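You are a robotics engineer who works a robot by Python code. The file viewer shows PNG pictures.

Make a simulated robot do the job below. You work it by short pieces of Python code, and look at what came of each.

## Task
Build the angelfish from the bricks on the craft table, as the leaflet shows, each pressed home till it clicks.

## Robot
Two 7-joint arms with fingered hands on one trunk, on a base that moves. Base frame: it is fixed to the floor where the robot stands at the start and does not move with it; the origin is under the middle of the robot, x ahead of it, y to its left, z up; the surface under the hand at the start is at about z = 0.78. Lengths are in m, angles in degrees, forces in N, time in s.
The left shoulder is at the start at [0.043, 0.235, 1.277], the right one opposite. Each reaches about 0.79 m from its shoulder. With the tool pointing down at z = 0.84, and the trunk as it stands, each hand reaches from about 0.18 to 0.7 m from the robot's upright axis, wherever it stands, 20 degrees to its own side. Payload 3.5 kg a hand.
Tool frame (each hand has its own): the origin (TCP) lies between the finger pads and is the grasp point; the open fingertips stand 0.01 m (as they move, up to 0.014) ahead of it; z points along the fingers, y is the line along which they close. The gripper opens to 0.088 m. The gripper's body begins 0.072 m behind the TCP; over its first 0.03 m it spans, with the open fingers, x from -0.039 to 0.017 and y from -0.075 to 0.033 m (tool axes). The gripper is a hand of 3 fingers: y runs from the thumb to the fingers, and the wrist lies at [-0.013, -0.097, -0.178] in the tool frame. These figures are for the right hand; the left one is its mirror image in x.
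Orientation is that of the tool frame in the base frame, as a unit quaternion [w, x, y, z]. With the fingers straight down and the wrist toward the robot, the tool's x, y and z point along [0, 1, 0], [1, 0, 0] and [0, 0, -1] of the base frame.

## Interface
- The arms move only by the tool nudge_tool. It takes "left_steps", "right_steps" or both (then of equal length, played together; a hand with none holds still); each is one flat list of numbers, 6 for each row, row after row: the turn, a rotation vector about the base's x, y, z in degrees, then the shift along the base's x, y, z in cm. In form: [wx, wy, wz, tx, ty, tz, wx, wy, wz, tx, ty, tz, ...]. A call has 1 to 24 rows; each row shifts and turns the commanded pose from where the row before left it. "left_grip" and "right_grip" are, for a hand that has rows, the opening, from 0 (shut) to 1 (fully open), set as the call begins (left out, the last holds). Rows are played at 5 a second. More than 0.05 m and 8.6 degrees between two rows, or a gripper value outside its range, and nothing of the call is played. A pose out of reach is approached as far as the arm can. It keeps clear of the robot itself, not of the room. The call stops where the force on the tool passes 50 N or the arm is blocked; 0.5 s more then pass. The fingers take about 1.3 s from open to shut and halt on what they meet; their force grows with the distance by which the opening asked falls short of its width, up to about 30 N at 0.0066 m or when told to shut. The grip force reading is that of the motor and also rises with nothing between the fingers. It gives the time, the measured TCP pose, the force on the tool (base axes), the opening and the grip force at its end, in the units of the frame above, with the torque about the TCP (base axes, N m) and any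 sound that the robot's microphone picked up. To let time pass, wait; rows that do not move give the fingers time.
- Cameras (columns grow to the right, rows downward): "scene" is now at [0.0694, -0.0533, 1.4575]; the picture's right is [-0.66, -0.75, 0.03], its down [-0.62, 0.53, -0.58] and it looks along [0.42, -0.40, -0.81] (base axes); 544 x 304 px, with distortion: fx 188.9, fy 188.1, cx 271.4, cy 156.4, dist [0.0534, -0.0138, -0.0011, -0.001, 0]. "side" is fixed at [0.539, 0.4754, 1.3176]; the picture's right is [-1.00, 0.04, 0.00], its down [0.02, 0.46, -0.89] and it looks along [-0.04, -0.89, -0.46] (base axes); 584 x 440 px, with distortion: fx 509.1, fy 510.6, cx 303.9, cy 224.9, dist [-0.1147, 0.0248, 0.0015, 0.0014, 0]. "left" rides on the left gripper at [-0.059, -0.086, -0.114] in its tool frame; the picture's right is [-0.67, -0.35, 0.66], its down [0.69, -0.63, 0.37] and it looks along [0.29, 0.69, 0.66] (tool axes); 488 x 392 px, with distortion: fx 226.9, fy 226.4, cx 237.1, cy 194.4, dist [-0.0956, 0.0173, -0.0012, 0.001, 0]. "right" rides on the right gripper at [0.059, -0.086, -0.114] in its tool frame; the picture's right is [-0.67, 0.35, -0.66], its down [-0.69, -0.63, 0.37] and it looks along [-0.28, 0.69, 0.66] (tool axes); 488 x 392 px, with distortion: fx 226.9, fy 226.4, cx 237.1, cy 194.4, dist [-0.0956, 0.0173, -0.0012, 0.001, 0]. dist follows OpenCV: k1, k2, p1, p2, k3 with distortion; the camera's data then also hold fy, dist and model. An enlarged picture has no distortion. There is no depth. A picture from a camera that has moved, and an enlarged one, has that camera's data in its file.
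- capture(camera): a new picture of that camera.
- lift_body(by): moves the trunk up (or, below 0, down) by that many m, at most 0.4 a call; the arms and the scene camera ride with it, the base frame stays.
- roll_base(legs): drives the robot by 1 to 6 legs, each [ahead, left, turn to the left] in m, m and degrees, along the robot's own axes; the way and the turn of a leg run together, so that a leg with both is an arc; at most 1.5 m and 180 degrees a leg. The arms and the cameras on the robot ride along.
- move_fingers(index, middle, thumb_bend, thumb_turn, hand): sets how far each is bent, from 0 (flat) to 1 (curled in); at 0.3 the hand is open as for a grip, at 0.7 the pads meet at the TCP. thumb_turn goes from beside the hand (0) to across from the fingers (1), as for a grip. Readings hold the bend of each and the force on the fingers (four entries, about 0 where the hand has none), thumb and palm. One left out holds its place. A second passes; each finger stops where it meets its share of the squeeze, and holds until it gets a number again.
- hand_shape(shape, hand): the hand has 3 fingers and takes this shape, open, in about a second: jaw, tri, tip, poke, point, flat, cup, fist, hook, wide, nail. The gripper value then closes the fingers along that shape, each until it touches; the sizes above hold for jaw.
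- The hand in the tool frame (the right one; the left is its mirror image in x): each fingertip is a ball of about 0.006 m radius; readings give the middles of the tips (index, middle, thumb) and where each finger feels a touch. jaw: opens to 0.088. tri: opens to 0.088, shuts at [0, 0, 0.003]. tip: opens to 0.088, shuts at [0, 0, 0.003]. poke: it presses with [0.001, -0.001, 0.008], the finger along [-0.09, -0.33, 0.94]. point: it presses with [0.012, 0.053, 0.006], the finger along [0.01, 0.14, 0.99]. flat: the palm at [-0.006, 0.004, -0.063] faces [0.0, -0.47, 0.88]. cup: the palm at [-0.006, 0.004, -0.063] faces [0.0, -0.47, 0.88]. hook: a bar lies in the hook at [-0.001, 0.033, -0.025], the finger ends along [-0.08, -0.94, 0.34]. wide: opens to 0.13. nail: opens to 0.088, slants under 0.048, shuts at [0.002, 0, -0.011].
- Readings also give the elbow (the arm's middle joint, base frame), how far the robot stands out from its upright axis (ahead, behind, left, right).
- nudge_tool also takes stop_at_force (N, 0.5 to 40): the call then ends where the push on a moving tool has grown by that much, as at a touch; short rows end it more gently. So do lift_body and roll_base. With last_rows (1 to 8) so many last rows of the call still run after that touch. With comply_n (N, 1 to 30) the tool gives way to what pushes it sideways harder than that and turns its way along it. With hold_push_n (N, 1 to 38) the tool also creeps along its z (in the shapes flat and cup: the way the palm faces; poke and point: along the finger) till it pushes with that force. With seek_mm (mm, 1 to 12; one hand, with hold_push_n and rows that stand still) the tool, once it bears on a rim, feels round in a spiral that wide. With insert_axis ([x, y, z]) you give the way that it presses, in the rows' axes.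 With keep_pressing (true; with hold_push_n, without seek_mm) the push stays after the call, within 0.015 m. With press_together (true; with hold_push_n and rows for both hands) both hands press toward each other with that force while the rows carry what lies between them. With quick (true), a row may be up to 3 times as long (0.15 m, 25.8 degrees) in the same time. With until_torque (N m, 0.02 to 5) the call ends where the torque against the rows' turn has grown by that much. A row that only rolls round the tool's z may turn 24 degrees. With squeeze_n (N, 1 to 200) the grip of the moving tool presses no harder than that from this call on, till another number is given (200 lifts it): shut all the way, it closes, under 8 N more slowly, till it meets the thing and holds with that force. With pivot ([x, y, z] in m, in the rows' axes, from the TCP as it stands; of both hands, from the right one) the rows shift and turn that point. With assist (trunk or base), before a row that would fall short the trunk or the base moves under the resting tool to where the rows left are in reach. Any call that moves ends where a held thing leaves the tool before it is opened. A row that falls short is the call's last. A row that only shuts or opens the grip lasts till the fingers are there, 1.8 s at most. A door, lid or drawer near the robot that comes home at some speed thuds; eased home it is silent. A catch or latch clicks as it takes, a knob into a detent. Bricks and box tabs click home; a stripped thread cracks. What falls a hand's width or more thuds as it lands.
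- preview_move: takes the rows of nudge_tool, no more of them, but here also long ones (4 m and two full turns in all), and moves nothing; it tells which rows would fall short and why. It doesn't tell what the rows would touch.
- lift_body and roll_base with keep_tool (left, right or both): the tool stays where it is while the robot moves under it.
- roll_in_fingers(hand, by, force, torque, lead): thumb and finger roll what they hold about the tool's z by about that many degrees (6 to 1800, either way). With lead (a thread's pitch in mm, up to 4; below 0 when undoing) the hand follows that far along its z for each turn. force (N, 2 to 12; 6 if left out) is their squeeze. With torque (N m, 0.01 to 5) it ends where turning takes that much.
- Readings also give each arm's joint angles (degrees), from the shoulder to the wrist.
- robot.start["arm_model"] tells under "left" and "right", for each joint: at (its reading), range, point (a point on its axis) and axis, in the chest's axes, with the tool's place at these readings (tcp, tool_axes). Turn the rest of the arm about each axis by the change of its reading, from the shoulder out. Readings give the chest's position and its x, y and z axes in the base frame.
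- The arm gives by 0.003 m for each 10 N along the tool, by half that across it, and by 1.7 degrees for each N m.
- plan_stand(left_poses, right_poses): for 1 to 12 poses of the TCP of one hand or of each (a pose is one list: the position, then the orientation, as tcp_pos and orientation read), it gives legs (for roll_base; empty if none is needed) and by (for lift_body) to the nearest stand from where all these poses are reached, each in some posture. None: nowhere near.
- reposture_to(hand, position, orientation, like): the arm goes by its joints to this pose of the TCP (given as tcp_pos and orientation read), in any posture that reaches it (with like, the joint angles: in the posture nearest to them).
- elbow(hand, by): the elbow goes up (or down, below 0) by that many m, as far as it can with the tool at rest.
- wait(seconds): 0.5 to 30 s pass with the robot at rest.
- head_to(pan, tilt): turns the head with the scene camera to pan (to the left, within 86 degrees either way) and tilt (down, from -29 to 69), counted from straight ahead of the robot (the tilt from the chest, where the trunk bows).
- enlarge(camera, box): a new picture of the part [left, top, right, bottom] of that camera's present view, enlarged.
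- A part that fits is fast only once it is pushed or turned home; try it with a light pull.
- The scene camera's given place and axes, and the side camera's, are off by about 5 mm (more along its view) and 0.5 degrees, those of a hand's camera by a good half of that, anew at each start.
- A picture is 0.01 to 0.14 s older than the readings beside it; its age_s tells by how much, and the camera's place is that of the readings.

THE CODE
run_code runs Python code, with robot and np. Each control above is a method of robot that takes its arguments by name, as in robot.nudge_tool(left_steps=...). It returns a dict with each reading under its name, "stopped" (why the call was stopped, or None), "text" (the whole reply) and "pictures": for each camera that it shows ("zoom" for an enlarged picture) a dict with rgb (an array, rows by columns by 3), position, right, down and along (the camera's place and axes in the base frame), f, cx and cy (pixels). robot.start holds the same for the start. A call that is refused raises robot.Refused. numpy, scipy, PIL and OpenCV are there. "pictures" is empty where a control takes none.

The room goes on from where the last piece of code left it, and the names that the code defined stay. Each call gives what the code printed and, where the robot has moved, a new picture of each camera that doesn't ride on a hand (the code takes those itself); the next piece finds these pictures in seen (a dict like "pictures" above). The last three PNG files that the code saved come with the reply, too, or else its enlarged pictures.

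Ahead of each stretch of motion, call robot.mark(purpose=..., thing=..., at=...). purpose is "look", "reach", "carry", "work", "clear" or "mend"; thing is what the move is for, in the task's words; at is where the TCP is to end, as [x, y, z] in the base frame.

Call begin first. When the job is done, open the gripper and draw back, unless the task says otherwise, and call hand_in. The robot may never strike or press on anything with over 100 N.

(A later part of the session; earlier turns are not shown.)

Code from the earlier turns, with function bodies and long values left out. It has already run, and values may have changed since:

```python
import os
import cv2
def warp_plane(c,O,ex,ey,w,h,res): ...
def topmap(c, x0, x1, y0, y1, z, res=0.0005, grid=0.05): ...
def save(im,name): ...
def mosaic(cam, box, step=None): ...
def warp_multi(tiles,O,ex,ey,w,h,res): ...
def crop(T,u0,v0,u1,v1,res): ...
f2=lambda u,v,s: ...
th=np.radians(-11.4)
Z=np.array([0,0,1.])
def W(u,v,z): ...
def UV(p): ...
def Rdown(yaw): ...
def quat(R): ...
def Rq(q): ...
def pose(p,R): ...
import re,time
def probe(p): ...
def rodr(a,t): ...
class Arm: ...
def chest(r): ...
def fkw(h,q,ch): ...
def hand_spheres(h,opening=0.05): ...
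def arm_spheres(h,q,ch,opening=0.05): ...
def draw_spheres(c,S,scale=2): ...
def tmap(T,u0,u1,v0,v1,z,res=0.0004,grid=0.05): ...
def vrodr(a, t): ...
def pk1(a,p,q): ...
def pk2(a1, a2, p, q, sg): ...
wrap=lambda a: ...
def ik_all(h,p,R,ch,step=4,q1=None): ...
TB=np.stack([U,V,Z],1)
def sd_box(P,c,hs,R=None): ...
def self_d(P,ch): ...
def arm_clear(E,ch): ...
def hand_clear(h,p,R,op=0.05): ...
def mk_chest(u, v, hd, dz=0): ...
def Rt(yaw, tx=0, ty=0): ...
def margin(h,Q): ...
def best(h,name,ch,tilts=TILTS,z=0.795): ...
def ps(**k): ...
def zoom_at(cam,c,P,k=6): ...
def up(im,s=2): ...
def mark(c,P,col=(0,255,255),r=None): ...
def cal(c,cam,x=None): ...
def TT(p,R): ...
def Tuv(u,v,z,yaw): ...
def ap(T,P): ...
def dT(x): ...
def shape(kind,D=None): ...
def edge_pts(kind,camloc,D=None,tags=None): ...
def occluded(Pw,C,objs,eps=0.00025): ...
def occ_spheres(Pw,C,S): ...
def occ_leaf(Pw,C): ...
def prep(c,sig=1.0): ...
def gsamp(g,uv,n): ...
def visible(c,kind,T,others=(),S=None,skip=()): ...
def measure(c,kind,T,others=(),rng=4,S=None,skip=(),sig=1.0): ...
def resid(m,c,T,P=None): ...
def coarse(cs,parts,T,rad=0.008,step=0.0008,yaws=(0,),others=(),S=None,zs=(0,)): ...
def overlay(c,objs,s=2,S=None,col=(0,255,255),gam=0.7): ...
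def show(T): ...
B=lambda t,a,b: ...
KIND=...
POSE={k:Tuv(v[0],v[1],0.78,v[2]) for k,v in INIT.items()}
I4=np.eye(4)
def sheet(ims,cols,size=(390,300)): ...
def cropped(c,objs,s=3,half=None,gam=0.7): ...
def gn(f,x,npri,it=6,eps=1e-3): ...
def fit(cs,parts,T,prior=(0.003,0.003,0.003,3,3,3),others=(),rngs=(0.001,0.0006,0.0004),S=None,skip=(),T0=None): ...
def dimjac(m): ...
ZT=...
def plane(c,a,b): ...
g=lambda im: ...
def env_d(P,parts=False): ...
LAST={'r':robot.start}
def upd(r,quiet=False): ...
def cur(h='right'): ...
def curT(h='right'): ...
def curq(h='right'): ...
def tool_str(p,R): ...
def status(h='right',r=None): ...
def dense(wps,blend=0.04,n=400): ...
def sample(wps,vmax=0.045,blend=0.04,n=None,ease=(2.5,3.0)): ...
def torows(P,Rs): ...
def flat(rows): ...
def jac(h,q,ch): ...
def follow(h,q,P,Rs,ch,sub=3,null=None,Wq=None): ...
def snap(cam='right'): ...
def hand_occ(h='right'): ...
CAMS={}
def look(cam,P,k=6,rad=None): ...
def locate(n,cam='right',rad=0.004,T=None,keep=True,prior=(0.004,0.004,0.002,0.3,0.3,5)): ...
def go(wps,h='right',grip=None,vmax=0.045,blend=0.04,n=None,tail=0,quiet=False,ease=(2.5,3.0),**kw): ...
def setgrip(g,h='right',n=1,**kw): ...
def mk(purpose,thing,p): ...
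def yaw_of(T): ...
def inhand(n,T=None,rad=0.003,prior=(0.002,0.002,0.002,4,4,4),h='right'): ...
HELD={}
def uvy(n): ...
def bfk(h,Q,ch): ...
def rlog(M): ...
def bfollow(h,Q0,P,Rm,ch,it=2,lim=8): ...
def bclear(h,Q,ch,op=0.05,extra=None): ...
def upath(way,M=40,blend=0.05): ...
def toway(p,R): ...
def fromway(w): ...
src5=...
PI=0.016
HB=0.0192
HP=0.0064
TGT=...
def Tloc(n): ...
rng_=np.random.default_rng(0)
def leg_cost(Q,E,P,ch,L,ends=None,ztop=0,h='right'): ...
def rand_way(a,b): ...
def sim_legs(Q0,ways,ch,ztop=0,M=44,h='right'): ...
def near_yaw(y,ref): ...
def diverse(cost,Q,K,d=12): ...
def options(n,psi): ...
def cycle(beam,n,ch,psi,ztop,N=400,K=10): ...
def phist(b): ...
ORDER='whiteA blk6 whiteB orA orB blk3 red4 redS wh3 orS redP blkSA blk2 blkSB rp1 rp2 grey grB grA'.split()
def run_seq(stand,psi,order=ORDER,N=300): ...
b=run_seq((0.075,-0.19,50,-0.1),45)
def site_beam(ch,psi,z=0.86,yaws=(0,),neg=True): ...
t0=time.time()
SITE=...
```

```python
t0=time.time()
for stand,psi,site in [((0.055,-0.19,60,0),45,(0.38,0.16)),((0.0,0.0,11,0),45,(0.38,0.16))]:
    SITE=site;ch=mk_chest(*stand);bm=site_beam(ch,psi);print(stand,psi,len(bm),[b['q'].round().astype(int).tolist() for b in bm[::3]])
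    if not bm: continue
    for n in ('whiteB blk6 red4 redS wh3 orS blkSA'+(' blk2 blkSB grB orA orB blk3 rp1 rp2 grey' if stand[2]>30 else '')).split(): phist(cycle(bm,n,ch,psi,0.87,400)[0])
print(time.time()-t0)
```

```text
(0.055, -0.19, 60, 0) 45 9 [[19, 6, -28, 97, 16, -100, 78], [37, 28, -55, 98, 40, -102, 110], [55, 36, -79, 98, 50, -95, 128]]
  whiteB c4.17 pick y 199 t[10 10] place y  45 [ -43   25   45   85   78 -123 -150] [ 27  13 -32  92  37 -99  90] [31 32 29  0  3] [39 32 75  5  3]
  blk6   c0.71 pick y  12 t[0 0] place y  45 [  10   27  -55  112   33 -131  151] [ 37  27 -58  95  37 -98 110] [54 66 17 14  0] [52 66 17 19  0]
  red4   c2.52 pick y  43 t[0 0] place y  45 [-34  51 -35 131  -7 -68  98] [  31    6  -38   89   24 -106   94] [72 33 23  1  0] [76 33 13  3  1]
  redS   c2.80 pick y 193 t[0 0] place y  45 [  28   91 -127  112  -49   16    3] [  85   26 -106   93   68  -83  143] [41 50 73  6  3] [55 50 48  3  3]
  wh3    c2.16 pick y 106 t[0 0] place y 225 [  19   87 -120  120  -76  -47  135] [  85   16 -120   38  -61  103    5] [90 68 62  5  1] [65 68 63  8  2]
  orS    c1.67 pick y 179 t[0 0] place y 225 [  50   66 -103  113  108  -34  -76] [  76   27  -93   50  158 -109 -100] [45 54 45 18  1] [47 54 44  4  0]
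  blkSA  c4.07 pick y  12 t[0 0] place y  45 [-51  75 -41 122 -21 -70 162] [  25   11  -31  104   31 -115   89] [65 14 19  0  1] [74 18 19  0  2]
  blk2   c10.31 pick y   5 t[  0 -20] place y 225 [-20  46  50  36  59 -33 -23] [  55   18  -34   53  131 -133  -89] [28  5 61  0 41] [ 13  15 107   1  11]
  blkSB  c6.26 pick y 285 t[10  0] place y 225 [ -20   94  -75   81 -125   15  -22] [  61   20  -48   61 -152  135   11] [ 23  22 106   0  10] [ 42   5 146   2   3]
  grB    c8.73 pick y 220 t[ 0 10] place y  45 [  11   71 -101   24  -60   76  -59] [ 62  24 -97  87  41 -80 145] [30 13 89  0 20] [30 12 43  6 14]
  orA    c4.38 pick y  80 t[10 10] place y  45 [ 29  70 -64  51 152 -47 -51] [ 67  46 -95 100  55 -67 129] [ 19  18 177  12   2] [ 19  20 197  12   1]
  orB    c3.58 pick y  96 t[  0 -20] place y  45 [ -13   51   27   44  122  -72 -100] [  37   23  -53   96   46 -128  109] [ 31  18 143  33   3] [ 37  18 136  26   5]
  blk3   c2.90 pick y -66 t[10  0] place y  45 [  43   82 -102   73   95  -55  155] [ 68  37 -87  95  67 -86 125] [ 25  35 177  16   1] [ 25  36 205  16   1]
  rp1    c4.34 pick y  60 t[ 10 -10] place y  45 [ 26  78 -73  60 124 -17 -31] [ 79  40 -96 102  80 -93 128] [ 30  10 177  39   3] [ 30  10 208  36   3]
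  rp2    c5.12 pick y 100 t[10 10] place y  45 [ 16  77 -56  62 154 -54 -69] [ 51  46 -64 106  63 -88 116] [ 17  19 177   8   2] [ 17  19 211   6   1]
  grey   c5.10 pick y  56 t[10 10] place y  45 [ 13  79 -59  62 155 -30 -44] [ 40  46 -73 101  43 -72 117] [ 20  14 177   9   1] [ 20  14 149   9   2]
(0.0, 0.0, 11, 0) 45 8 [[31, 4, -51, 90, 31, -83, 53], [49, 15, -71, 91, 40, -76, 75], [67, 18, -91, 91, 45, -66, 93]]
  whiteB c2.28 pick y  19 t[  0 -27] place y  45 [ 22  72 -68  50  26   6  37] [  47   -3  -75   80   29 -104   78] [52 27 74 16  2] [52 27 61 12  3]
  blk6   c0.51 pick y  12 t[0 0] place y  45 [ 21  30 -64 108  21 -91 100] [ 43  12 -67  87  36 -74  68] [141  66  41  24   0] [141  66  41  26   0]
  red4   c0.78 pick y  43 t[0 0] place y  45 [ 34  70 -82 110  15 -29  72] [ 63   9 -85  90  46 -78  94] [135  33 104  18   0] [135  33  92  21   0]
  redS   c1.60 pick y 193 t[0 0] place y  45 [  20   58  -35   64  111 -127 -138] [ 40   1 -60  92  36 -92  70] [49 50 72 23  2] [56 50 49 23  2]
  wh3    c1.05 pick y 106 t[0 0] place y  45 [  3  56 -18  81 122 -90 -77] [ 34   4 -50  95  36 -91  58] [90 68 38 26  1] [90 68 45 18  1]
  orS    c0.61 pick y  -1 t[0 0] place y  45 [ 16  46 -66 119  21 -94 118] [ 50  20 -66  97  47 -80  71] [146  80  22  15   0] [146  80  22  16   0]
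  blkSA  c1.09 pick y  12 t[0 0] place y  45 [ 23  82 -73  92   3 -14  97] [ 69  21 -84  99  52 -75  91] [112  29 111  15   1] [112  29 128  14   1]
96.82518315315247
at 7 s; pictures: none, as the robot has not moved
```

```python
src6=r'''
from scipy.interpolate import BSpline
def basis(K,M):
    k=min(3,K-1);t=np.r_[[0]*k,np.linspace(0,1,K-k+1),[1]*k];return BSpline.design_matrix(np.linspace(0,1,M),t,k).toarray()
def X2PR(X):
    sh=X.shape[:-1];X=X.reshape(-1,6)
    R=vrodr(Z,np.radians(X[:,3]))@Rt(0)@vrodr(np.array([1.,0,0]),np.radians(X[:,4]))@vrodr(np.array([0,1.,0]),np.radians(X[:,5]))
    return (X[:,:3]@TB.T).reshape(sh+(3,)),R.reshape(sh+(3,3))
def resamp(X,M):
    d=np.diff(X,axis=1);ds=np.maximum(np.linalg.norm(d[...,:3],axis=2),np.linalg.norm(d[...,3:],axis=2)/8.6*0.05)+1e-7;s=np.c_[np.zeros(len(X)),np.cumsum(ds,1)]
    t=np.linspace(0,1,M);t=0.6*t+0.4*(0.5-0.5*np.cos(np.pi*t));idx=np.array([np.interp(t*si[-1],si,np.arange(X.shape[1])) for si in s]);i0=np.minimum(idx.astype(int),X.shape[1]-2);f=(idx-i0)[...,None];r=np.arange(len(X))[:,None]
    return X[r,i0]*(1-f)+X[r,i0+1]*f,s[:,-1]
ONTABLE=set(KIND)-{'lblue'};BUILT=[];MODEL={'T':None}
def obst_d(P,skip=()):
    d=P[...,2]-ZT
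    for n in ONTABLE:
        if n in skip: continue
        t,nx,ny=KIND[n];hh=(shape(KIND[n])['h']+0.0043)/2;T=POSE[n]
        m=np.abs(P-T[:3,3]).max(-1)<0.16
        if m.any(): d[m]=np.minimum(d[m],sd_box(P[m],T[:3,3]+[0,0,hh],np.array([nx*0.008,ny*0.008,hh]),T[:3,:3]))
    if MODEL['T'] is not None:
        m=np.abs(P-MODEL['T'][:3,3]).max(-1)<0.26
        if m.any():
            for n in ['plate']+BUILT:
                if n in skip: continue
                t,nx,ny=KIND[n];hh=(shape(KIND[n])['h']+0.0043)/2;T=MODEL['T'] if n=='plate' else MODEL['T']@Tloc(n)
                d[m]=np.minimum(d[m],sd_box(P[m],ap(T,[0,0,hh]),np.array([nx*0.008,ny*0.008,hh]),T[:3,:3]))
    return d
def load_pts(n,Th):
    t,nx,ny=KIND[n];xs=np.linspace(-nx*.008,nx*.008,max(2,nx//2+1));ys=np.linspace(-ny*.008,ny*.008,max(2,ny//2+1))
    return ap(Th,[(x,y,0) for x in xs for y in ys])
def path_cost(h,Q0,X,ch,load=None,skip=(),op=0.05,want=(0.035,0.025),endm=0.0):
    X,L=resamp(X,46);P,Rm=X2PR(X);Q,E=bfollow(h,Q0,P,Rm,ch);c,hc,s,m=bclear(h,Q,ch,op)
    pen=lambda x,a,k:k*np.maximum(a-x,0).max(1)+k*np.maximum(a-x,0).mean(1)
    H=hand_spheres(h,op)[:9];pts=H[:,:3];rr=H[:,3]
    if load is not None: pts=np.vstack([pts,load]);rr=np.r_[rr,np.zeros(len(load))]
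    Y=np.einsum('nmij,kj->nmki',Rm,pts)+P[:,:,None];od=(obst_d(Y,skip)-rr)
    if load is not None: od[...,9:]=np.minimum(od[...,9:],env_d(Y[:,:,9:]))
    od=od.min(2);dend=np.minimum(np.linalg.norm(P-P[:,:1],axis=2)+np.minimum(od[:,:1],0.03)*2,np.linalg.norm(P-P[:,-1:],axis=2)+np.minimum(od[:,-1:],0.03)*2)
    dh=np.minimum(np.linalg.norm((P-P[:,:1])[...,:2],axis=2)+np.abs(X[...,3]-X[:,:1,3])*0.001,np.linalg.norm((P-P[:,-1:])[...,:2],axis=2)+np.abs(X[...,3]-X[:,-1:,3])*0.001)
    need=np.minimum(np.minimum(dend*0.5,0.028),dh*3+np.minimum(od[:,:1],od[:,-1:]));viol=np.maximum(need-od,0).max(1)
    cost=pen(c,want[0],40)+pen(hc,want[1],40)+pen(s,0.03,20)+pen(m,14,0.05)+pen(Q[...,3],22,0.04)+60*np.maximum(E.max(1)-0.002,0)+L*0.8+np.abs(np.diff(Q,axis=1)).max(2).sum(1)*0.0012+60*viol
    cost+=endm*np.maximum(25-m[:,-1],0)+0.003*np.abs(np.diff(X[...,4:],axis=1)).sum((1,2))
    return cost,Q,np.c_[c.min(1)*1000,hc.min(1)*1000,s.min(1)*1000,m.min(1),E.max(1)*1000,viol*1000,L*100]
def opt_leg(q0,a,b,ch,vias=None,upa=0.04,upb=0.04,N=120,it=7,h='right',sig=1.0,**kw):
    a=np.array(a,float);b=np.array(b,float);up_=np.array([0,0,1.,0,0,0])
    if vias is None: vias=[a+(b-a)*t+up_*(upa*(1-t)+upb*t+0.015) for t in (0.2,0.5,0.8)]
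    vias=np.array([np.r_[v,(a+(b-a)*(i+1)/(len(vias)+1))[len(v):]] for i,v in enumerate(vias)],float)
    sc0=min(1,np.linalg.norm(b[:3]-a[:3])/0.3+0.2)*sig
    mu=np.r_[vias.ravel(),upa,upb];sd=np.r_[np.tile([0.03*sc0,0.03*sc0,0.025*sc0,min(20,4+abs(b[3]-a[3])*0.2),3,3],len(vias)),0.3*upa,0.3*upb];best=None
    def ctrl(x):
        n=len(x);A=np.tile(a,(n,1,1));Bq=np.tile(b,(n,1,1));ha=np.maximum(x[:,-2],upa*0.6)[:,None,None]*up_;hb=np.maximum(x[:,-1],upb*0.6)[:,None,None]*up_
        return np.concatenate([A]+([A+ha*0.5,A+ha] if upa else [])+[x[:,:-2].reshape(n,-1,6)]+([Bq+hb,Bq+hb*0.5] if upb else [])+[Bq],1)
    for k in range(it):
        x=mu+sd*rng_.standard_normal((N,len(mu)));x[0]=mu
        if best: x[1]=best['x']
        C=ctrl(x);X=basis(C.shape[1],90)@C;cost,Q,info=path_cost(h,np.tile(q0,(N,1)),X,ch,**kw)
        o=np.argsort(cost)[:max(6,N//8)];w=np.linspace(2,0.5,len(o));w/=w.sum();mu=w@x[o];sd=0.45*sd+0.55*np.sqrt(w@(x[o]-mu)**2)
        if best is None or cost[o[0]]<best['cost']: best=dict(cost=cost[o[0]],x=x[o[0]],X=X[o[0]],Q=Q[o[0]],info=info[o[0]],C=C[o[0]])
    return best
def pleg(b,name=''): print(name,'cost %.2f'%b['cost'],'arm/hand/self/joint/err/viol/len',b['info'].round().astype(int),'qend',b['Q'][-1].round().astype(int))
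def run_leg(b,h='right',part=(0,1),**kw):
    X=b['X'];i0,i1=[int(round(t*(len(X)-1))) for t in part];X=X[i0:i1+1].copy()
    w=toway(*cur(h));w[3]=X[0,3]+wrap(w[3]-X[0,3]);X+=(w-X[0])*np.linspace(1,0,len(X))[:,None]
    P,Rm=X2PR(X);return go(list(zip(P[1:],Rm[1:])),h,blend=0,**kw)
def ride(w,s0,s1):
    """tool way w when the base goes from stand s0 to s1 (u,v,hd,dz)"""
    a=np.radians(s1[2]-s0[2]);d=np.array(w[:2])-s0[:2];R=np.array([[np.cos(a),-np.sin(a)],[np.sin(a),np.cos(a)]])
    return np.r_[R@d+s1[:2],w[2]+s1[3]-s0[3],w[3]+s1[2]-s0[2],w[4:]]
def stand_now():
    d=LAST['r'];x,y,a=d['robot x, y, heading'];p=UV(np.array([x,y,0]));return np.array([p[0],p[1],a+11.4,d['chest position'][2]-1.261])
def ride_clear(h,q,s0,s1):
    out=[]
    for t in np.linspace(0,1,12):
        c,hc,s,m=bclear(h,np.array([q]),mk_chest(*(np.array(s0)*(1-t)+np.array(s1)*t)));out.append((c[0],hc[0]))
    return (np.min(out,0)*1000).round()
'''
open('plan2.py','w').write(src6);exec(src6)
def mk_chest(u,v,hd,dz=0):
    Rz=rodr(Z,np.radians(hd)+th);return W(u,v,0)+Rz@np.array([-0.0188,-0.0028,1.2612+dz]),Rz@rodr([0,1,0],0.0396)
print(stand_now(),mk_chest(*stand_now())[0],LAST['r']['chest position'])
F0=stand_now();w0=toway(*cur());q0=curq();ld=load_pts('lblue',HELD['lblue'])
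wp=np.array([0.753,-0.485,0.83,-8.4,0,0]);t0=time.time()
for C0 in ([0.055,-0.2,35,0],[0.06,-0.16,30,0],[0.06,-0.18,20,0]):
    C0=np.array(C0,float)
    for wm in ([0.42,-0.40,0.90,-15,0,0],[0.46,-0.42,0.92,-15,0,0]):
        l1=opt_leg(q0,w0,wm,chest(LAST['r']),upb=0,load=ld,N=40,it=3);w1=ride(wm,F0,C0)
        print(C0,'ride',ride_clear('right',l1['Q'][-1],F0,C0),w1);pleg(l1)
        l2=opt_leg(l1['Q'][-1],w1,wp,mk_chest(*C0),upa=0,load=ld,N=60,it=4);pleg(l2)
print(time.time()-t0)
```

```text
[ 0.0008  0.0024 11.3     0.0002] [-0.0175 -0.0006  1.2614] [-0.0174, -0.0005, 1.2612]
[ 0.055 -0.2   35.     0.   ] ride [-15.  39.] [ 0.6006 -0.4     0.8998  8.7     0.      0.    ]
 cost 0.16 arm/hand/self/joint/err/viol/len [115  83 209  24   0   0  15] qend [-20  63   0 117  47 -68  74]
 cost 3.31 arm/hand/self/joint/err/viol/len [-15  27 256  27   0   0  26] qend [  7  58 -11  67  49 -51  59]
[ 0.055 -0.2   35.     0.   ] ride [-6. 18.] [ 0.6452 -0.4022  0.9198  8.7     0.      0.    ]
 cost 0.20 arm/hand/self/joint/err/viol/len [110  79 209  27   0   0  19] qend [-13  68  -1 110  54 -66  70]
 cost 3.00 arm/hand/self/joint/err/viol/len [ -7  15 288  34   0   0  25] qend [  7  58 -10  67  49 -51  59]
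[ 0.06 -0.16 30.    0.  ] ride [ 4. 46.] [ 0.5861 -0.4068  0.8998  3.7     0.      0.    ]
 cost 0.16 arm/hand/self/joint/err/viol/len [115  83 209  24   0   0  15] qend [-20  63   0 117  47 -68  74]
 cost 2.04 arm/hand/self/joint/err/viol/len [  4  25 256  27   0   0  27] qend [ 13  57 -13  61  53 -48  49]
[ 0.06 -0.16 30.    0.  ] ride [ 9. 27.] [ 0.6304 -0.4129  0.9198  3.7     0.      0.    ]
 cost 0.20 arm/hand/self/joint/err/viol/len [109  79 209  26   0   0  20] qend [-13  69  -2 110  54 -65  71]
 cost 1.70 arm/hand/self/joint/err/viol/len [  8  24 282  34   0   0  24] qend [ 13  57 -14  61  53 -48  49]
[ 0.06 -0.18 20.    0.  ] ride [-48.  48.] [ 0.5352 -0.5144  0.8998 -6.3     0.      0.    ]
 cost 0.16 arm/hand/self/joint/err/viol/len [115  83 209  24   0   0  15] qend [-20  63   0 117  47 -68  74]
 cost 4.68 arm/hand/self/joint/err/viol/len [-48  30 242  27   0   0  32] qend [ 31  45 -20  51  47 -51  44]
[ 0.06 -0.18 20.    0.  ] ride [-49.  68.] [ 0.5778 -0.5281  0.9198 -6.3     0.      0.    ]
 cost 0.20 arm/hand/self/joint/err/viol/len [109  79 209  26   0   0  20] qend [-13  69  -2 110  54 -65  71]
 cost 4.56 arm/hand/self/joint/err/viol/len [-48  34 244  34   0   0  26] qend [ 31  46 -23  51  48 -50  45]
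15.230873823165894
at 7 s; pictures: none, as the robot has not moved
```

```python
def postures(w,ch,h='right',step=10,br=-1,pr=True):
    Q,E=ik_all(h,*fromway(w),ch,step=step)
    if not len(Q): print('   none');return Q
    c,s=arm_clear(E,ch);m=margin(h,Q)
    for i in np.argsort(Q[:,0]):
        if pr and m[i]>3 and c[i]>0.0 and s[i]>0 and (br==0 or np.sign(Q[i,5])==br): print('   ',Q[i].round().astype(int),'elbow',UV(E[i,1]).round(2),'clr',round(c[i]*1000),round(s[i]*1000))
    return Q
for C0 in ([0.07,-0.08,20,-0.12],[0.07,-0.12,20,-0.10],[0.07,-0.12,30,-0.08],[0.06,-0.16,30,0]):
    print(C0);postures([0.753,-0.485,0.80,-8.4,0,0],mk_chest(*C0))
    print('  blk2');postures([0.7725,-0.632,0.795,5,0,-18],mk_chest(*C0))
for C0 in ([0.07,-0.08,20,-0.12],[0.07,-0.12,20,-0.10],[0.07,-0.12,30,-0.08]):
    C0=np.array(C0,float)
    for wm in ([0.42,-0.44,0.98,-12,0,0],[0.48,-0.42,1.0,-12,0,0]):
        l1=opt_leg(q0,w0,wm,chest(LAST['r']),upb=0,load=ld,N=40,it=3);w1=ride(wm,F0,C0)
        print(C0,'ride',ride_clear('right',l1['Q'][-1],F0,C0),w1);pleg(l1)
        l2=opt_leg(l1['Q'][-1],w1,wp,mk_chest(*C0),upa=0,load=ld,N=60,it=4);pleg(l2)
```

```text
[0.07, -0.08, 20, -0.12]
    [ 25  44  16  60  50 -72  24] elbow [ 0.37 -0.44  0.96] clr 67 249
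    [ 25  62 -16  60  67 -57  37] elbow [ 0.37 -0.49  1.02] clr 67 292
    [ 35  28  48  60  28 -79   6] elbow [ 0.39 -0.37  0.94] clr 36 201
    [ 35  73 -48  60  79 -42  43] elbow [ 0.39 -0.51  1.08] clr 67 309
    [ 45  77 -69  61  85 -34  45] elbow [ 0.4 -0.5  1.1] clr 67 311
    [ 45  21  69  61  12 -79  -9] elbow [ 0.42 -0.32  0.96] clr 6 190
    [ 55  78 -87  61  90 -27  46] elbow [ 0.41 -0.49  1.12] clr 67 310
    [  65   78 -105   61   96  -21   45] elbow [ 0.42 -0.48  1.14] clr 67 306
    [  75   75 -125   60  108  -13   39] elbow [ 0.43 -0.46  1.16] clr 67 299
  blk2
   none
[0.07, -0.12, 20, -0.1]
    [ 25  40  14  62  45 -71  29] elbow [ 0.37 -0.47  0.97] clr 67 232
    [ 25  56 -14  62  59 -59  42] elbow [ 0.37 -0.52  1.02] clr 67 277
    [ 35  69 -47  63  70 -45  52] elbow [ 0.39 -0.54  1.08] clr 67 301
    [ 35  22  47  63  23 -77   7] elbow [ 0.39 -0.38  0.95] clr 46 173
    [ 45  73 -68  63  74 -36  57] elbow [ 0.4  -0.53  1.11] clr 67 305
    [ 45  15  68  63   8 -76  -8] elbow [ 0.41 -0.33  0.97] clr 17 165
    [ 55  75 -87  64  77 -29  60] elbow [ 0.42 -0.52  1.13] clr 67 305
    [ 55  13  87  64  -5 -71 -21] elbow [ 0.43 -0.3   1.  ] clr 2 171
    [  65   74 -105   64   79  -22   64] elbow [ 0.43 -0.51  1.15] clr 67 301
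    [  75   71 -124   63   82  -14   68] elbow [ 0.44 -0.49  1.17] clr 67 294
  blk2
   none
[0.07, -0.12, 30, -0.08]
    [ 15  33  39  69  39 -75  19] elbow [ 0.37 -0.43  0.95] clr 66 212
    [ 15  79 -39  69  67 -37  59] elbow [ 0.41 -0.54  1.11] clr 67 325
    [ 25  83 -58  70  68 -30  65] elbow [ 0.42 -0.53  1.14] clr 67 326
    [ 25  24  58  70  27 -79   5] elbow [ 0.39 -0.37  0.95] clr 35 173
    [ 35  85 -74  70  67 -24  70] elbow [ 0.43 -0.52  1.16] clr 67 325
    [ 35  19  74  70  16 -79  -8] elbow [ 0.42 -0.32  0.96] clr 7 162
    [ 45  86 -90  70  65 -20  76] elbow [ 0.44 -0.51  1.17] clr 67 323
    [  55   85 -105   70   60  -15   84] elbow [ 0.46 -0.5   1.18] clr 67 319
    [  65   83 -122   70   50  -11   99] elbow [ 0.47 -0.48  1.19] clr 67 315
    [  75   79 -140   69    8   -6  148] elbow [ 0.48 -0.46  1.21] clr 67 307
  blk2
    [ 25  48  53  33  33 -53 -31] elbow [ 0.43 -0.46  1.02] clr 32 270
    [ 25  73 -53  33 110 -25 -16] elbow [ 0.43 -0.51  1.09] clr 32 311
    [ 35  44  83  33   8 -54 -46] elbow [ 0.45 -0.43  1.03] clr 32 262
    [ 35  76 -83  33 140 -18 -28] elbow [ 0.44 -0.5   1.11] clr 32 312
    [ 45  45 112  33 -16 -51 -60] elbow [ 0.47 -0.41  1.05] clr 32 265
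[0.06, -0.16, 30, 0]
    [ 15  40  13  54  39 -52  29] elbow [ 0.38 -0.48  1.05] clr 67 231
    [ 15  53 -13  54  50 -43  44] elbow [ 0.39 -0.51  1.09] clr 67 268
    [ 25  66 -51  54  58 -30  62] elbow [ 0.42 -0.53  1.14] clr 67 295
    [ 25  23  51  54  20 -59   4] elbow [ 0.38 -0.4   1.02] clr 62 168
    [ 35  18  74  55   7 -58 -13] elbow [ 0.4  -0.35  1.04] clr 38 155
    [ 35  69 -74  55  59 -22  74] elbow [ 0.44 -0.52  1.17] clr 67 300
    [ 45  17  95  55  -4 -55 -28] elbow [ 0.43 -0.33  1.06] clr 22 168
    [ 45  70 -96  55  55 -16  87] elbow [ 0.46 -0.5   1.19] clr 67 299
    [  55   68 -117   55   39  -10  115] elbow [ 0.47 -0.48  1.2 ] clr 67 295
    [ 55  20 117  55 -16 -49 -45] elbow [ 0.46 -0.31  1.1 ] clr 14 190
  blk2
   none
[ 0.07 -0.08 20.   -0.12] ride [24.  8.] [ 0.5513 -0.4539  0.8598 -3.3     0.      0.    ]
 cost 0.22 arm/hand/self/joint/err/viol/len [ 91 100 209  22   0   0  21] qend [-36  81  17 118  63 -57  69]
 cost 1.63 arm/hand/self/joint/err/viol/len [ 24   8 303  26   1   1  28] qend [ 26  67 -21  64  72 -58  40]
[ 0.07 -0.08 20.   -0.12] ride [40. 21.] [ 0.6075 -0.4251  0.8798 -3.3     0.      0.    ]
 cost 0.27 arm/hand/self/joint/err/viol/len [ 97  95 209  26   0   0  26] qend [-13  83   3 112  69 -65  70]
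 cost 0.51 arm/hand/self/joint/err/viol/len [ 37  20 300  31   0   0  24] qend [ 25  65 -16  64  70 -61  39]
[ 0.07 -0.12 20.   -0.1 ] ride [-16.  28.] [ 0.5513 -0.4939  0.8798 -3.3     0.      0.    ]
 cost 0.22 arm/hand/self/joint/err/viol/len [ 91 100 209  22   0   0  21] qend [-36  81  17 118  63 -57  69]
 cost 3.07 arm/hand/self/joint/err/viol/len [-16  27 293  26   1   0  29] qend [ 27  63 -21  67  65 -60  48]
[ 0.07 -0.12 20.   -0.1 ] ride [-0. 48.] [ 0.6075 -0.4651  0.8998 -3.3     0.      0.    ]
 cost 0.27 arm/hand/self/joint/err/viol/len [ 95  96 209  24   0   0  26] qend [-13  83   3 112  69 -65  70]
 cost 1.99 arm/hand/self/joint/err/viol/len [  0  26 292  32   0   0  19] qend [ 26  62 -19  67  64 -61  47]
[ 0.07 -0.12 30.   -0.08] ride [17. 37.] [ 0.6089 -0.4047  0.8998  6.7     0.      0.    ]
 cost 0.22 arm/hand/self/joint/err/viol/len [ 91 100 209  22   0   0  21] qend [-36  81  17 118  63 -57  69]
 cost 1.18 arm/hand/self/joint/err/viol/len [ 17  27 303  26   0   0  26] qend [  5  73 -14  73  66 -51  53]
[ 0.07 -0.12 30.   -0.08] ride [ 17. -11.] [ 0.6593 -0.3665  0.9198  6.7     0.      0.    ]
 cost 0.27 arm/hand/self/joint/err/viol/len [ 95  96 209  24   0   0  26] qend [-13  83   3 112  69 -65  70]
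 cost 2.81 arm/hand/self/joint/err/viol/len [ 16 -12 317  32   0   0  25] qend [  4  70  -9  73  65 -54  51]
at 7 s; pictures: none, as the robot has not moved
```

```python
C0=np.array([0.07,-0.08,20,-0.12]);F0=stand_now()
wm=ride(np.array([0.728,-0.485,0.885,-8.4,0,0]),C0,F0);print(wm)
l1=opt_leg(curq(),toway(*cur()),wm,chest(LAST['r']),upb=0,load=ld,N=60,it=4);pleg(l1);print(ride_clear('right',l1['Q'][-1],F0,C0*[1,1,1,0]),ride_clear('right',l1['Q'][-1],C0*[1,1,1,0],C0))
P,Rm=X2PR(l1['X']);PR,RsR=sample(list(zip(P,Rm)),blend=0)
PL,RsL=sample([cur('left'),(W(0.21,0.40,0.98),Rt(-45))],n=len(PR)-1)
pv=robot.preview_move(left_steps=flat(torows(PL,RsL)),right_steps=flat(torows(PR,RsR)));print(len(PR),pv['text'])
Q,e=follow('left',curq('left'),PL,RsL,chest(LAST['r']));print(Q[-1].round(),UV(fkw('left',Q[-1],chest(LAST['r']))[2][3]))
if 'every row' in pv['text'] and l1['cost']<0.6:
    mk('carry','light blue 2x2 brick',PR[-1])
    r=upd(robot.nudge_tool(left_steps=flat(torows(PL,RsL)),right_steps=flat(torows(PR,RsR))));status('right',r);status('left')
    T,c=inhand('lblue');save(overlay(c,[(KIND['lblue'],T)],2),'a')
```

```text
[  0.59    -0.4975   1.0052 -17.1      0.       0.    ]
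 cost 0.37 arm/hand/self/joint/err/viol/len [108  69 209  30   0   0  35] qend [ 18  73 -11  77  76 -68  48]
[88. 59.] [88. 53.]
12 every row is in reach
left fingertips at the last pose, as now bent (base frame): [[0.306, 0.308, 0.978], [0.318, 0.315, 0.977], [0.255, 0.393, 0.979]]
right fingertips at the last pose, as now bent (base frame): [[0.498, -0.604, 1.003], [0.493, -0.62, 1.003], [0.461, -0.596, 1.004]]
[-19.  59.  16. 126. 111. -85. -15.] [-0.1336  0.4854  1.1162]
t 9.4 stopped None | uvz [ 0.5893 -0.4965  1.0074] yaw -17.3 z-axis [-0.003 -0.006 -1.   ] F [0.  0.3 0.8] w 0.0208 gf 30.2
   q [18.1, 74.0, -10.3, 78.2, 75.5, -69.3, 49.1] elbow [ 0.204 -0.49   1.185] chest [-0.017 -0.003  1.26 ]
   >> left joints allow a turn about the tool's z of: [230.0, -50.0] | right joints allow a turn about the tool's z of: [110.0, -70.0]
t 9.4 stopped None | uvz [0.2096 0.4008 0.9793] yaw -45.0 z-axis [-0.001  0.002 -1.   ] F [0.4 0.4 0.6] w 0.0876 gf 0.1
   q [-19.3, 58.8, 16.8, 126.4, 111.4, -85.8, -15.0] elbow [-0.133  0.486  1.114] chest [-0.017 -0.003  1.26 ]
held lblue u 0.5875 v -0.5000 z 0.9926 yaw -13.71 tilt(0.72,2.65) in tool mm [-3.73 -0.59 14.85] {'n': 69, 'nvis': 160, 'med_mm': 0.148, 'sd': array([0.91, 0.49, 0.94, 0.68, 0.87, 0.58])}
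at 9 s; pictures: scene, side, a.png
```

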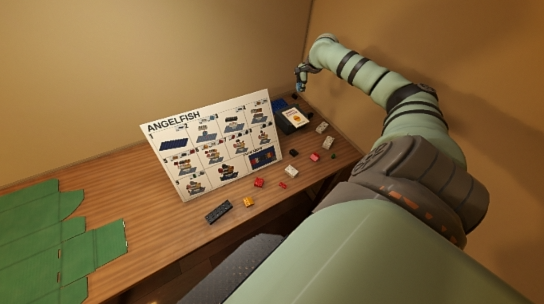

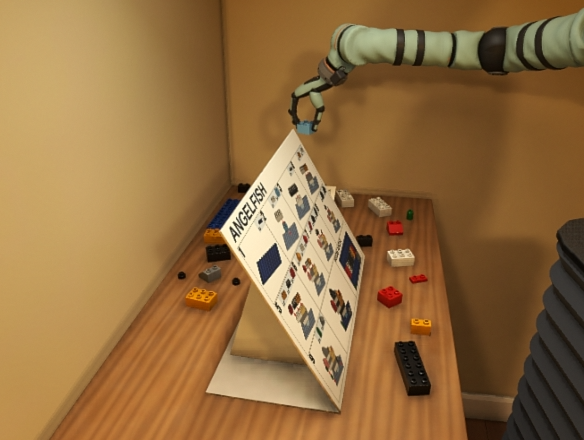

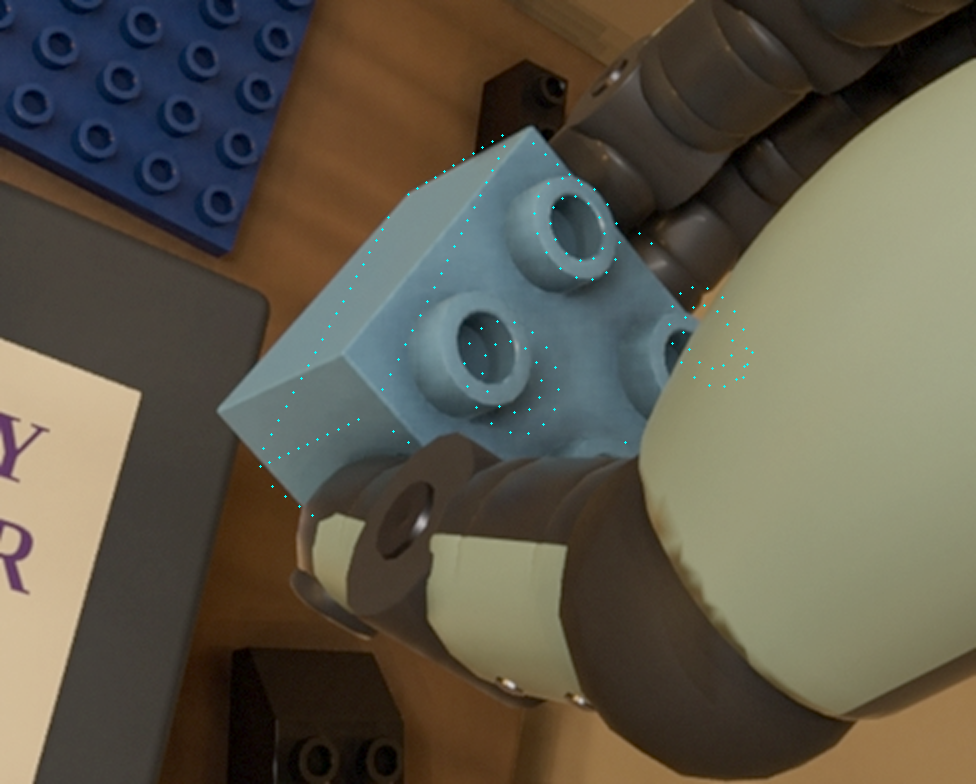

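```python
d=LAST['r'];print(d['right_fingertips'],d['right_finger forces'],d['right_bend'])
def wide_fit(c,kind,T,yaws=range(-24,25,4),tilts=(0,),rad=0.006,zs=(-0.002,0,0.002),prior=(0.003,0.003,0.003,8,8,8),others=()):
    cands=[]
    for a in tilts:
      for b in tilts:
        for y in yaws:
            T1=T@TT([0,0,0.012],np.eye(3))@dT(np.r_[0,0,0,np.radians([a,b,y])])@TT([0,0,-0.012],np.eye(3))
            cands.append(coarse([c],[(kind,I4)],T1,rad=rad,step=0.001,zs=zs,others=others))
    cands.sort(key=lambda x:-x[1]);out=[]
    for T1,s in cands[:5]:
        T2,info=fit([c],[(kind,I4)],T1,prior=prior,rngs=(0.0016,0.001,0.001,0.0006,0.0004,0.0003),others=others);out.append((info['n']/info['nvis']-info['med_mm']*2,T2,info))
    out.sort(key=lambda x:-x[0]);return out[0][1],out[0][2]
def inhand(n,T=None,wide=False,h='right',pr=True,others=()):
    Tt=curT(h);T=Tt@HELD[n] if T is None else T
    c=look(h,ap(T,[0,0,0.01]),rad=shape(KIND[n])['rad']*1.05)
    T1,info=fit([c],[(KIND[n],I4)],T,prior=(0.003,0.003,0.003,5,5,5),rngs=(0.001,0.0006,0.0004,0.0003),others=others)
    if wide or info['n']<0.85*info['nvis'] or info['med_mm']>0.09:
        T2,i2=wide_fit(c,KIND[n],T,others=others)
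        if i2['n']/i2['nvis']-2*i2['med_mm']>info['n']/info['nvis']-2*info['med_mm']: T1,info=T2,i2
    HELD[n]=np.linalg.inv(Tt)@T1
    if pr: print('held',n,show(T1),'in tool mm',(HELD[n][:3,3]*1000).round(2),'x-axis',HELD[n][:3,0].round(3),'z',HELD[n][:3,2].round(3),info)
    return T1,c
T,c=inhand('lblue',wide=True);im1=overlay(c,[(KIND['lblue'],T)],2)
CAMS.clear();T,c=inhand('lblue')
zz=look('side',ap(T,[0,0,0.02]))
save(np.hstack([im1,cv2.resize(overlay(zz,[(KIND['lblue'],T)],2)[150:700,250:900],(927,784))]),'a')
save(up(CAMS['right',LAST['r']['time_s']]['rgb']),'b')
```

```text
[[0.0023, 0.0183, 0.0027], [-0.0092, 0.017, 0.0027], [0.001, -0.0198, 0.0011]] [21.1, 10.7, 0.1, 0.0, 30.9, 0.0] [0.59, 0.6, 0.56, 1.0]
held lblue u 0.5878 v -0.4977 z 0.9908 yaw -24.44 tilt(0.14,-0.31) in tool mm [-1.47 -1.04 16.62] x-axis [-0.125  0.992  0.004] z [-0.011  0.003 -1.   ] {'n': 146, 'nvis': 163, 'med_mm': 0.091, 'sd': array([0.53, 0.16, 0.52, 0.35, 0.48, 0.24])}
held lblue u 0.5879 v -0.4978 z 0.9907 yaw -24.42 tilt(-0.01,-0.35) in tool mm [-1.49 -0.92 16.71] x-axis [-0.125  0.992  0.002] z [-0.012  0.    -1.   ] {'n': 145, 'nvis': 163, 'med_mm': 0.095, 'sd': array([0.55, 0.19, 0.53, 0.35, 0.49, 0.24])}
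at 9 s; pictures: a.png, b.png
```

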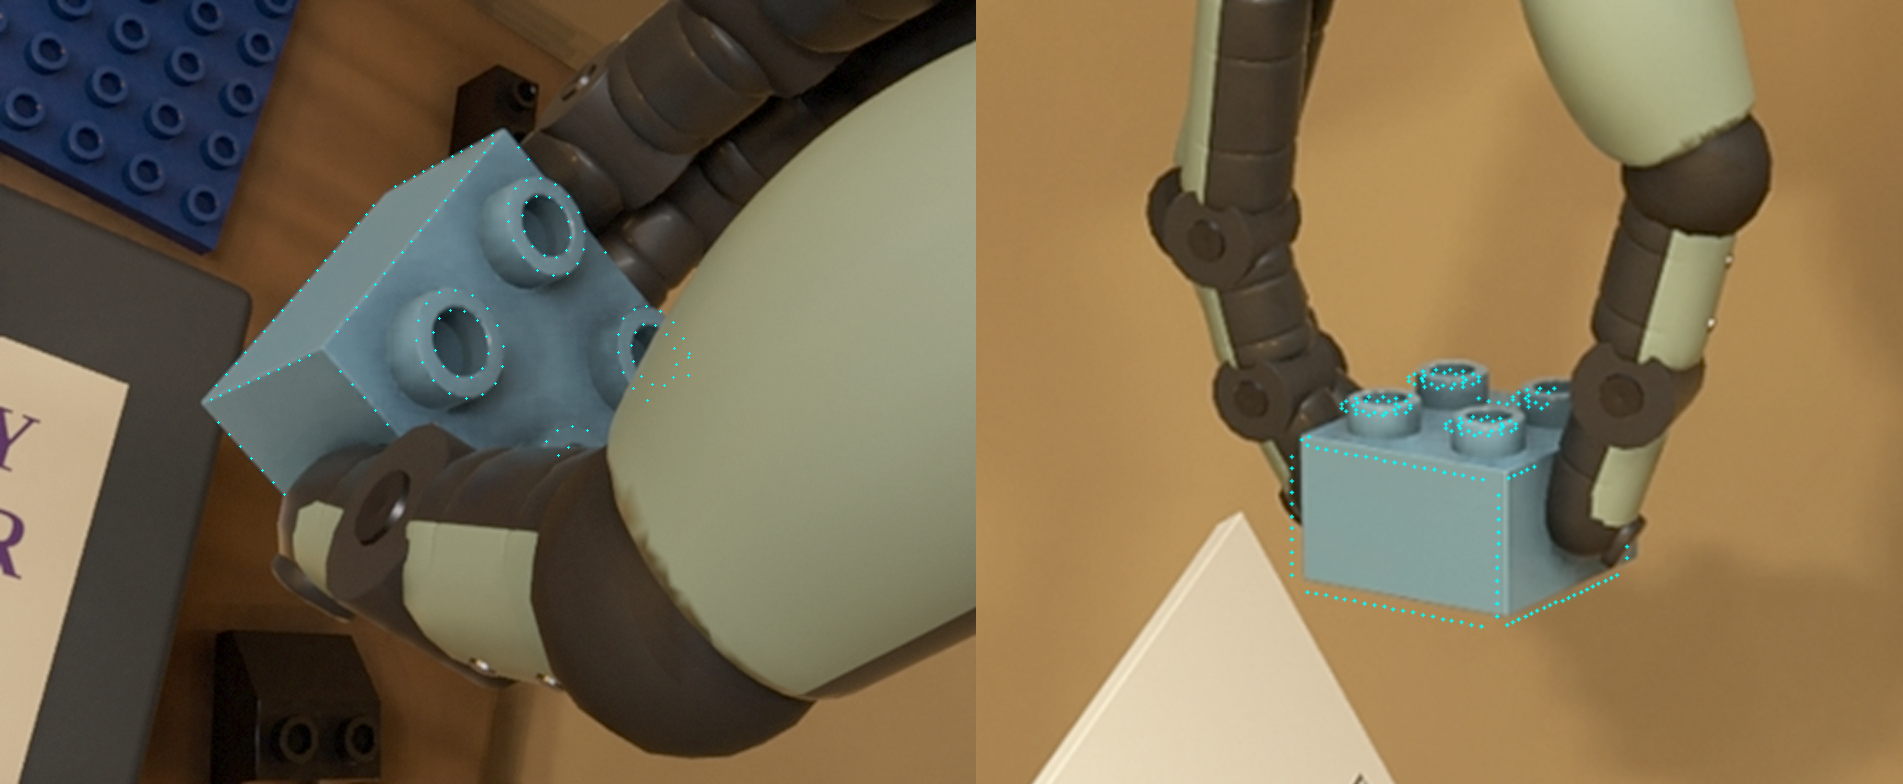

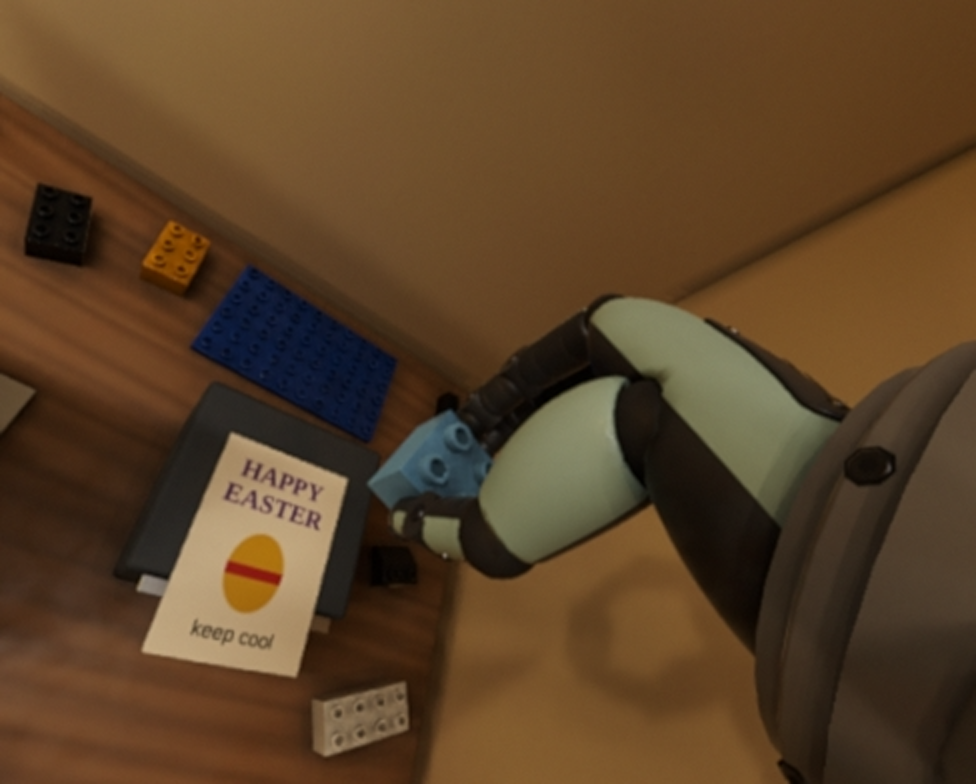

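```python
ims=[]
for n in ['plate','orB','blk3','blkSB','whiteB']:
    T,c=locate(n);ims.append(overlay(c,[(KIND[n],T)],1));POSE[n]=T
save(sheet(ims,3,(488,392)),'a')
def roll_to(s1,**kw):
    s0=stand_now();d=np.array(s1[:2])-s0[:2];t=np.radians(s1[2]-s0[2]);a=np.radians(s0[2])+t/2;k=1/np.sinc(t/2/np.pi)
    leg=[round(float(k*(d[0]*np.cos(a)+d[1]*np.sin(a))),4),round(float(k*(-d[0]*np.sin(a)+d[1]*np.cos(a))),4),round(float(np.degrees(t)),2)]
    r=upd(robot.roll_base(legs=[leg],**kw));print('leg',leg,'stand',stand_now());status('right',r);return r
w=toway(*cur());mk('carry','light blue 2x2 brick',W(*ride(w,stand_now(),C0)[:3]))
roll_to(C0)
```

```text
plate right u 0.7536 v -0.4836 z 0.7785 yaw -91.50 tilt(-0.07,0.00) | d mm [ 0.5  1.3 -0.8] {'n': 2054, 'nvis': 2106, 'med_mm': 0.243, 'sd': array([0.05, 0.18, 0.24, 0.12, 0.12, 0.07])}
orB right u 0.7654 v -0.3608 z 0.7786 yaw 6.28 tilt(-0.22,0.00) | d mm [ 0.1  1.2 -0.8] {'n': 335, 'nvis': 346, 'med_mm': 0.101, 'sd': array([0.58, 0.1 , 0.72, 0.21, 0.22, 0.15])}
blk3 right u 0.7406 v -0.2914 z 0.7773 yaw 24.62 tilt(-0.22,0.02) | d mm [ 0.8  1.7 -2. ] {'n': 341, 'nvis': 346, 'med_mm': 0.165, 'sd': array([0.63, 0.11, 0.78, 0.23, 0.23, 0.17])}
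blkSB right u 0.6113 v -0.6117 z 0.7777 yaw 14.59 tilt(0.00,0.01) | d mm [ 1.3 -0.3 -1.4] {'n': 210, 'nvis': 220, 'med_mm': 0.082, 'sd': array([0.12, 0.64, 0.95, 0.25, 0.22, 0.25])}
whiteB right u 0.5050 v -0.6109 z 0.7791 yaw -70.89 tilt(0.15,0.12) | d mm [ 0.6  1.  -0.3] {'n': 429, 'nvis': 431, 'med_mm': 0.122, 'sd': array([0.39, 0.19, 0.64, 0.23, 0.22, 0.13])}
leg [0.0444, -0.0981, 8.7] stand [ 0.063  -0.0825 20.2    -0.0015]
t 11.2 stopped None | uvz [ 0.7292 -0.482   1.0067] yaw -8.6 z-axis [-0.001 -0.004 -1.   ] F [-0.   0.5  0.6] w 0.0207 gf 30.1
   q [18.0, 74.0, -10.2, 78.3, 75.5, -69.3, 49.2] elbow [ 0.347 -0.535  1.188] chest [ 0.055 -0.087  1.26 ]
at 11 s; pictures: scene, side, a.png
```

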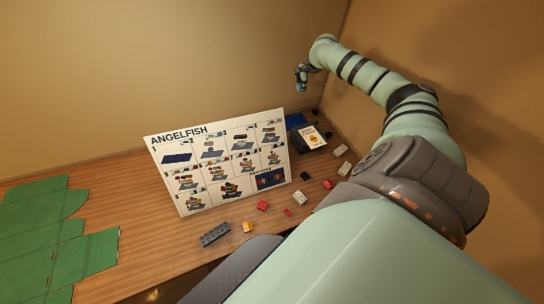

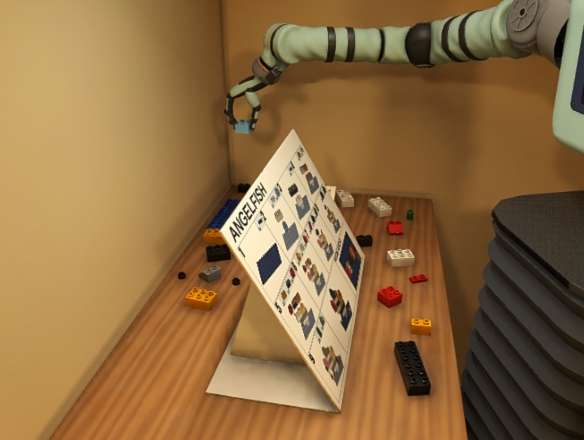

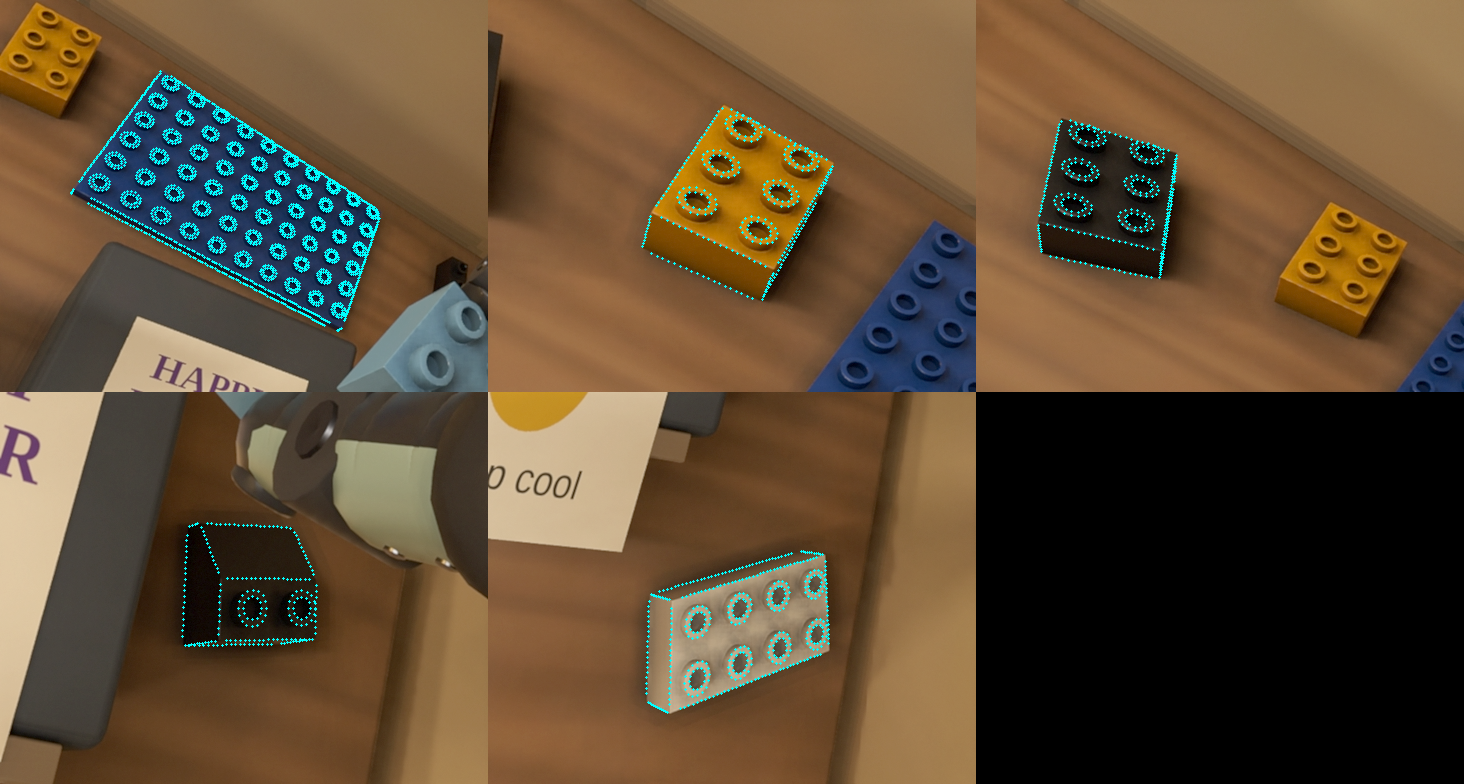

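```python
def stand_now():
    c,Rc=chest(LAST['r']);hd=np.degrees(np.arctan2(Rc[1,0],Rc[0,0]));p=UV(c-rodr(Z,np.radians(hd))@np.array([-0.0188,-0.0028,0]));return np.array([p[0],p[1],hd+11.4,c[2]-1.261])
print(stand_now(),LAST['r']['robot x, y, heading'])
for n in ['plate','orB']: T,c=locate(n,rad=0.007)
T,c=locate('red4','scene',rad=0.012)
T,c=inhand('lblue')
save(up(CAMS['right',LAST['r']['time_s']]['rgb']),'b')
```

```text
[ 0.0721 -0.078  20.0651 -0.0015] [0.0455, -0.0933, 8.8]
plate right u 0.7526 v -0.4834 z 0.7798 yaw -91.58 tilt(-0.04,0.14) | d mm [-1.   0.3  1.3] {'n': 2062, 'nvis': 2107, 'med_mm': 0.231, 'sd': array([0.07, 0.09, 0.26, 0.18, 0.17, 0.06])}
orB right u 0.7650 v -0.3605 z 0.7790 yaw 6.00 tilt(-0.40,-0.01) | d mm [-0.4  0.3  0.4] {'n': 329, 'nvis': 345, 'med_mm': 0.101, 'sd': array([0.28, 0.12, 0.68, 0.23, 0.25, 0.16])}
red4 scene u 0.3889 v -0.1934 z 0.7798 yaw 43.35 tilt(0.03,0.05) | d mm [-0.5  0.4  0.4] {'n': 241, 'nvis': 259, 'med_mm': 0.114, 'sd': array([0.34, 0.62, 1.75, 0.29, 0.29, 0.52])}
held lblue u 0.7248 v -0.4865 z 0.9903 yaw -8.30 tilt(0.85,-0.14) in tool mm [-5.07 -3.66 16.44] x-axis [0.004 1.    0.014] z [-0.005  0.014 -1.   ] {'n': 137, 'nvis': 149, 'med_mm': 0.084, 'sd': array([0.54, 0.2 , 0.55, 0.37, 0.43, 0.26])}
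at 11 s; pictures: b.png
```

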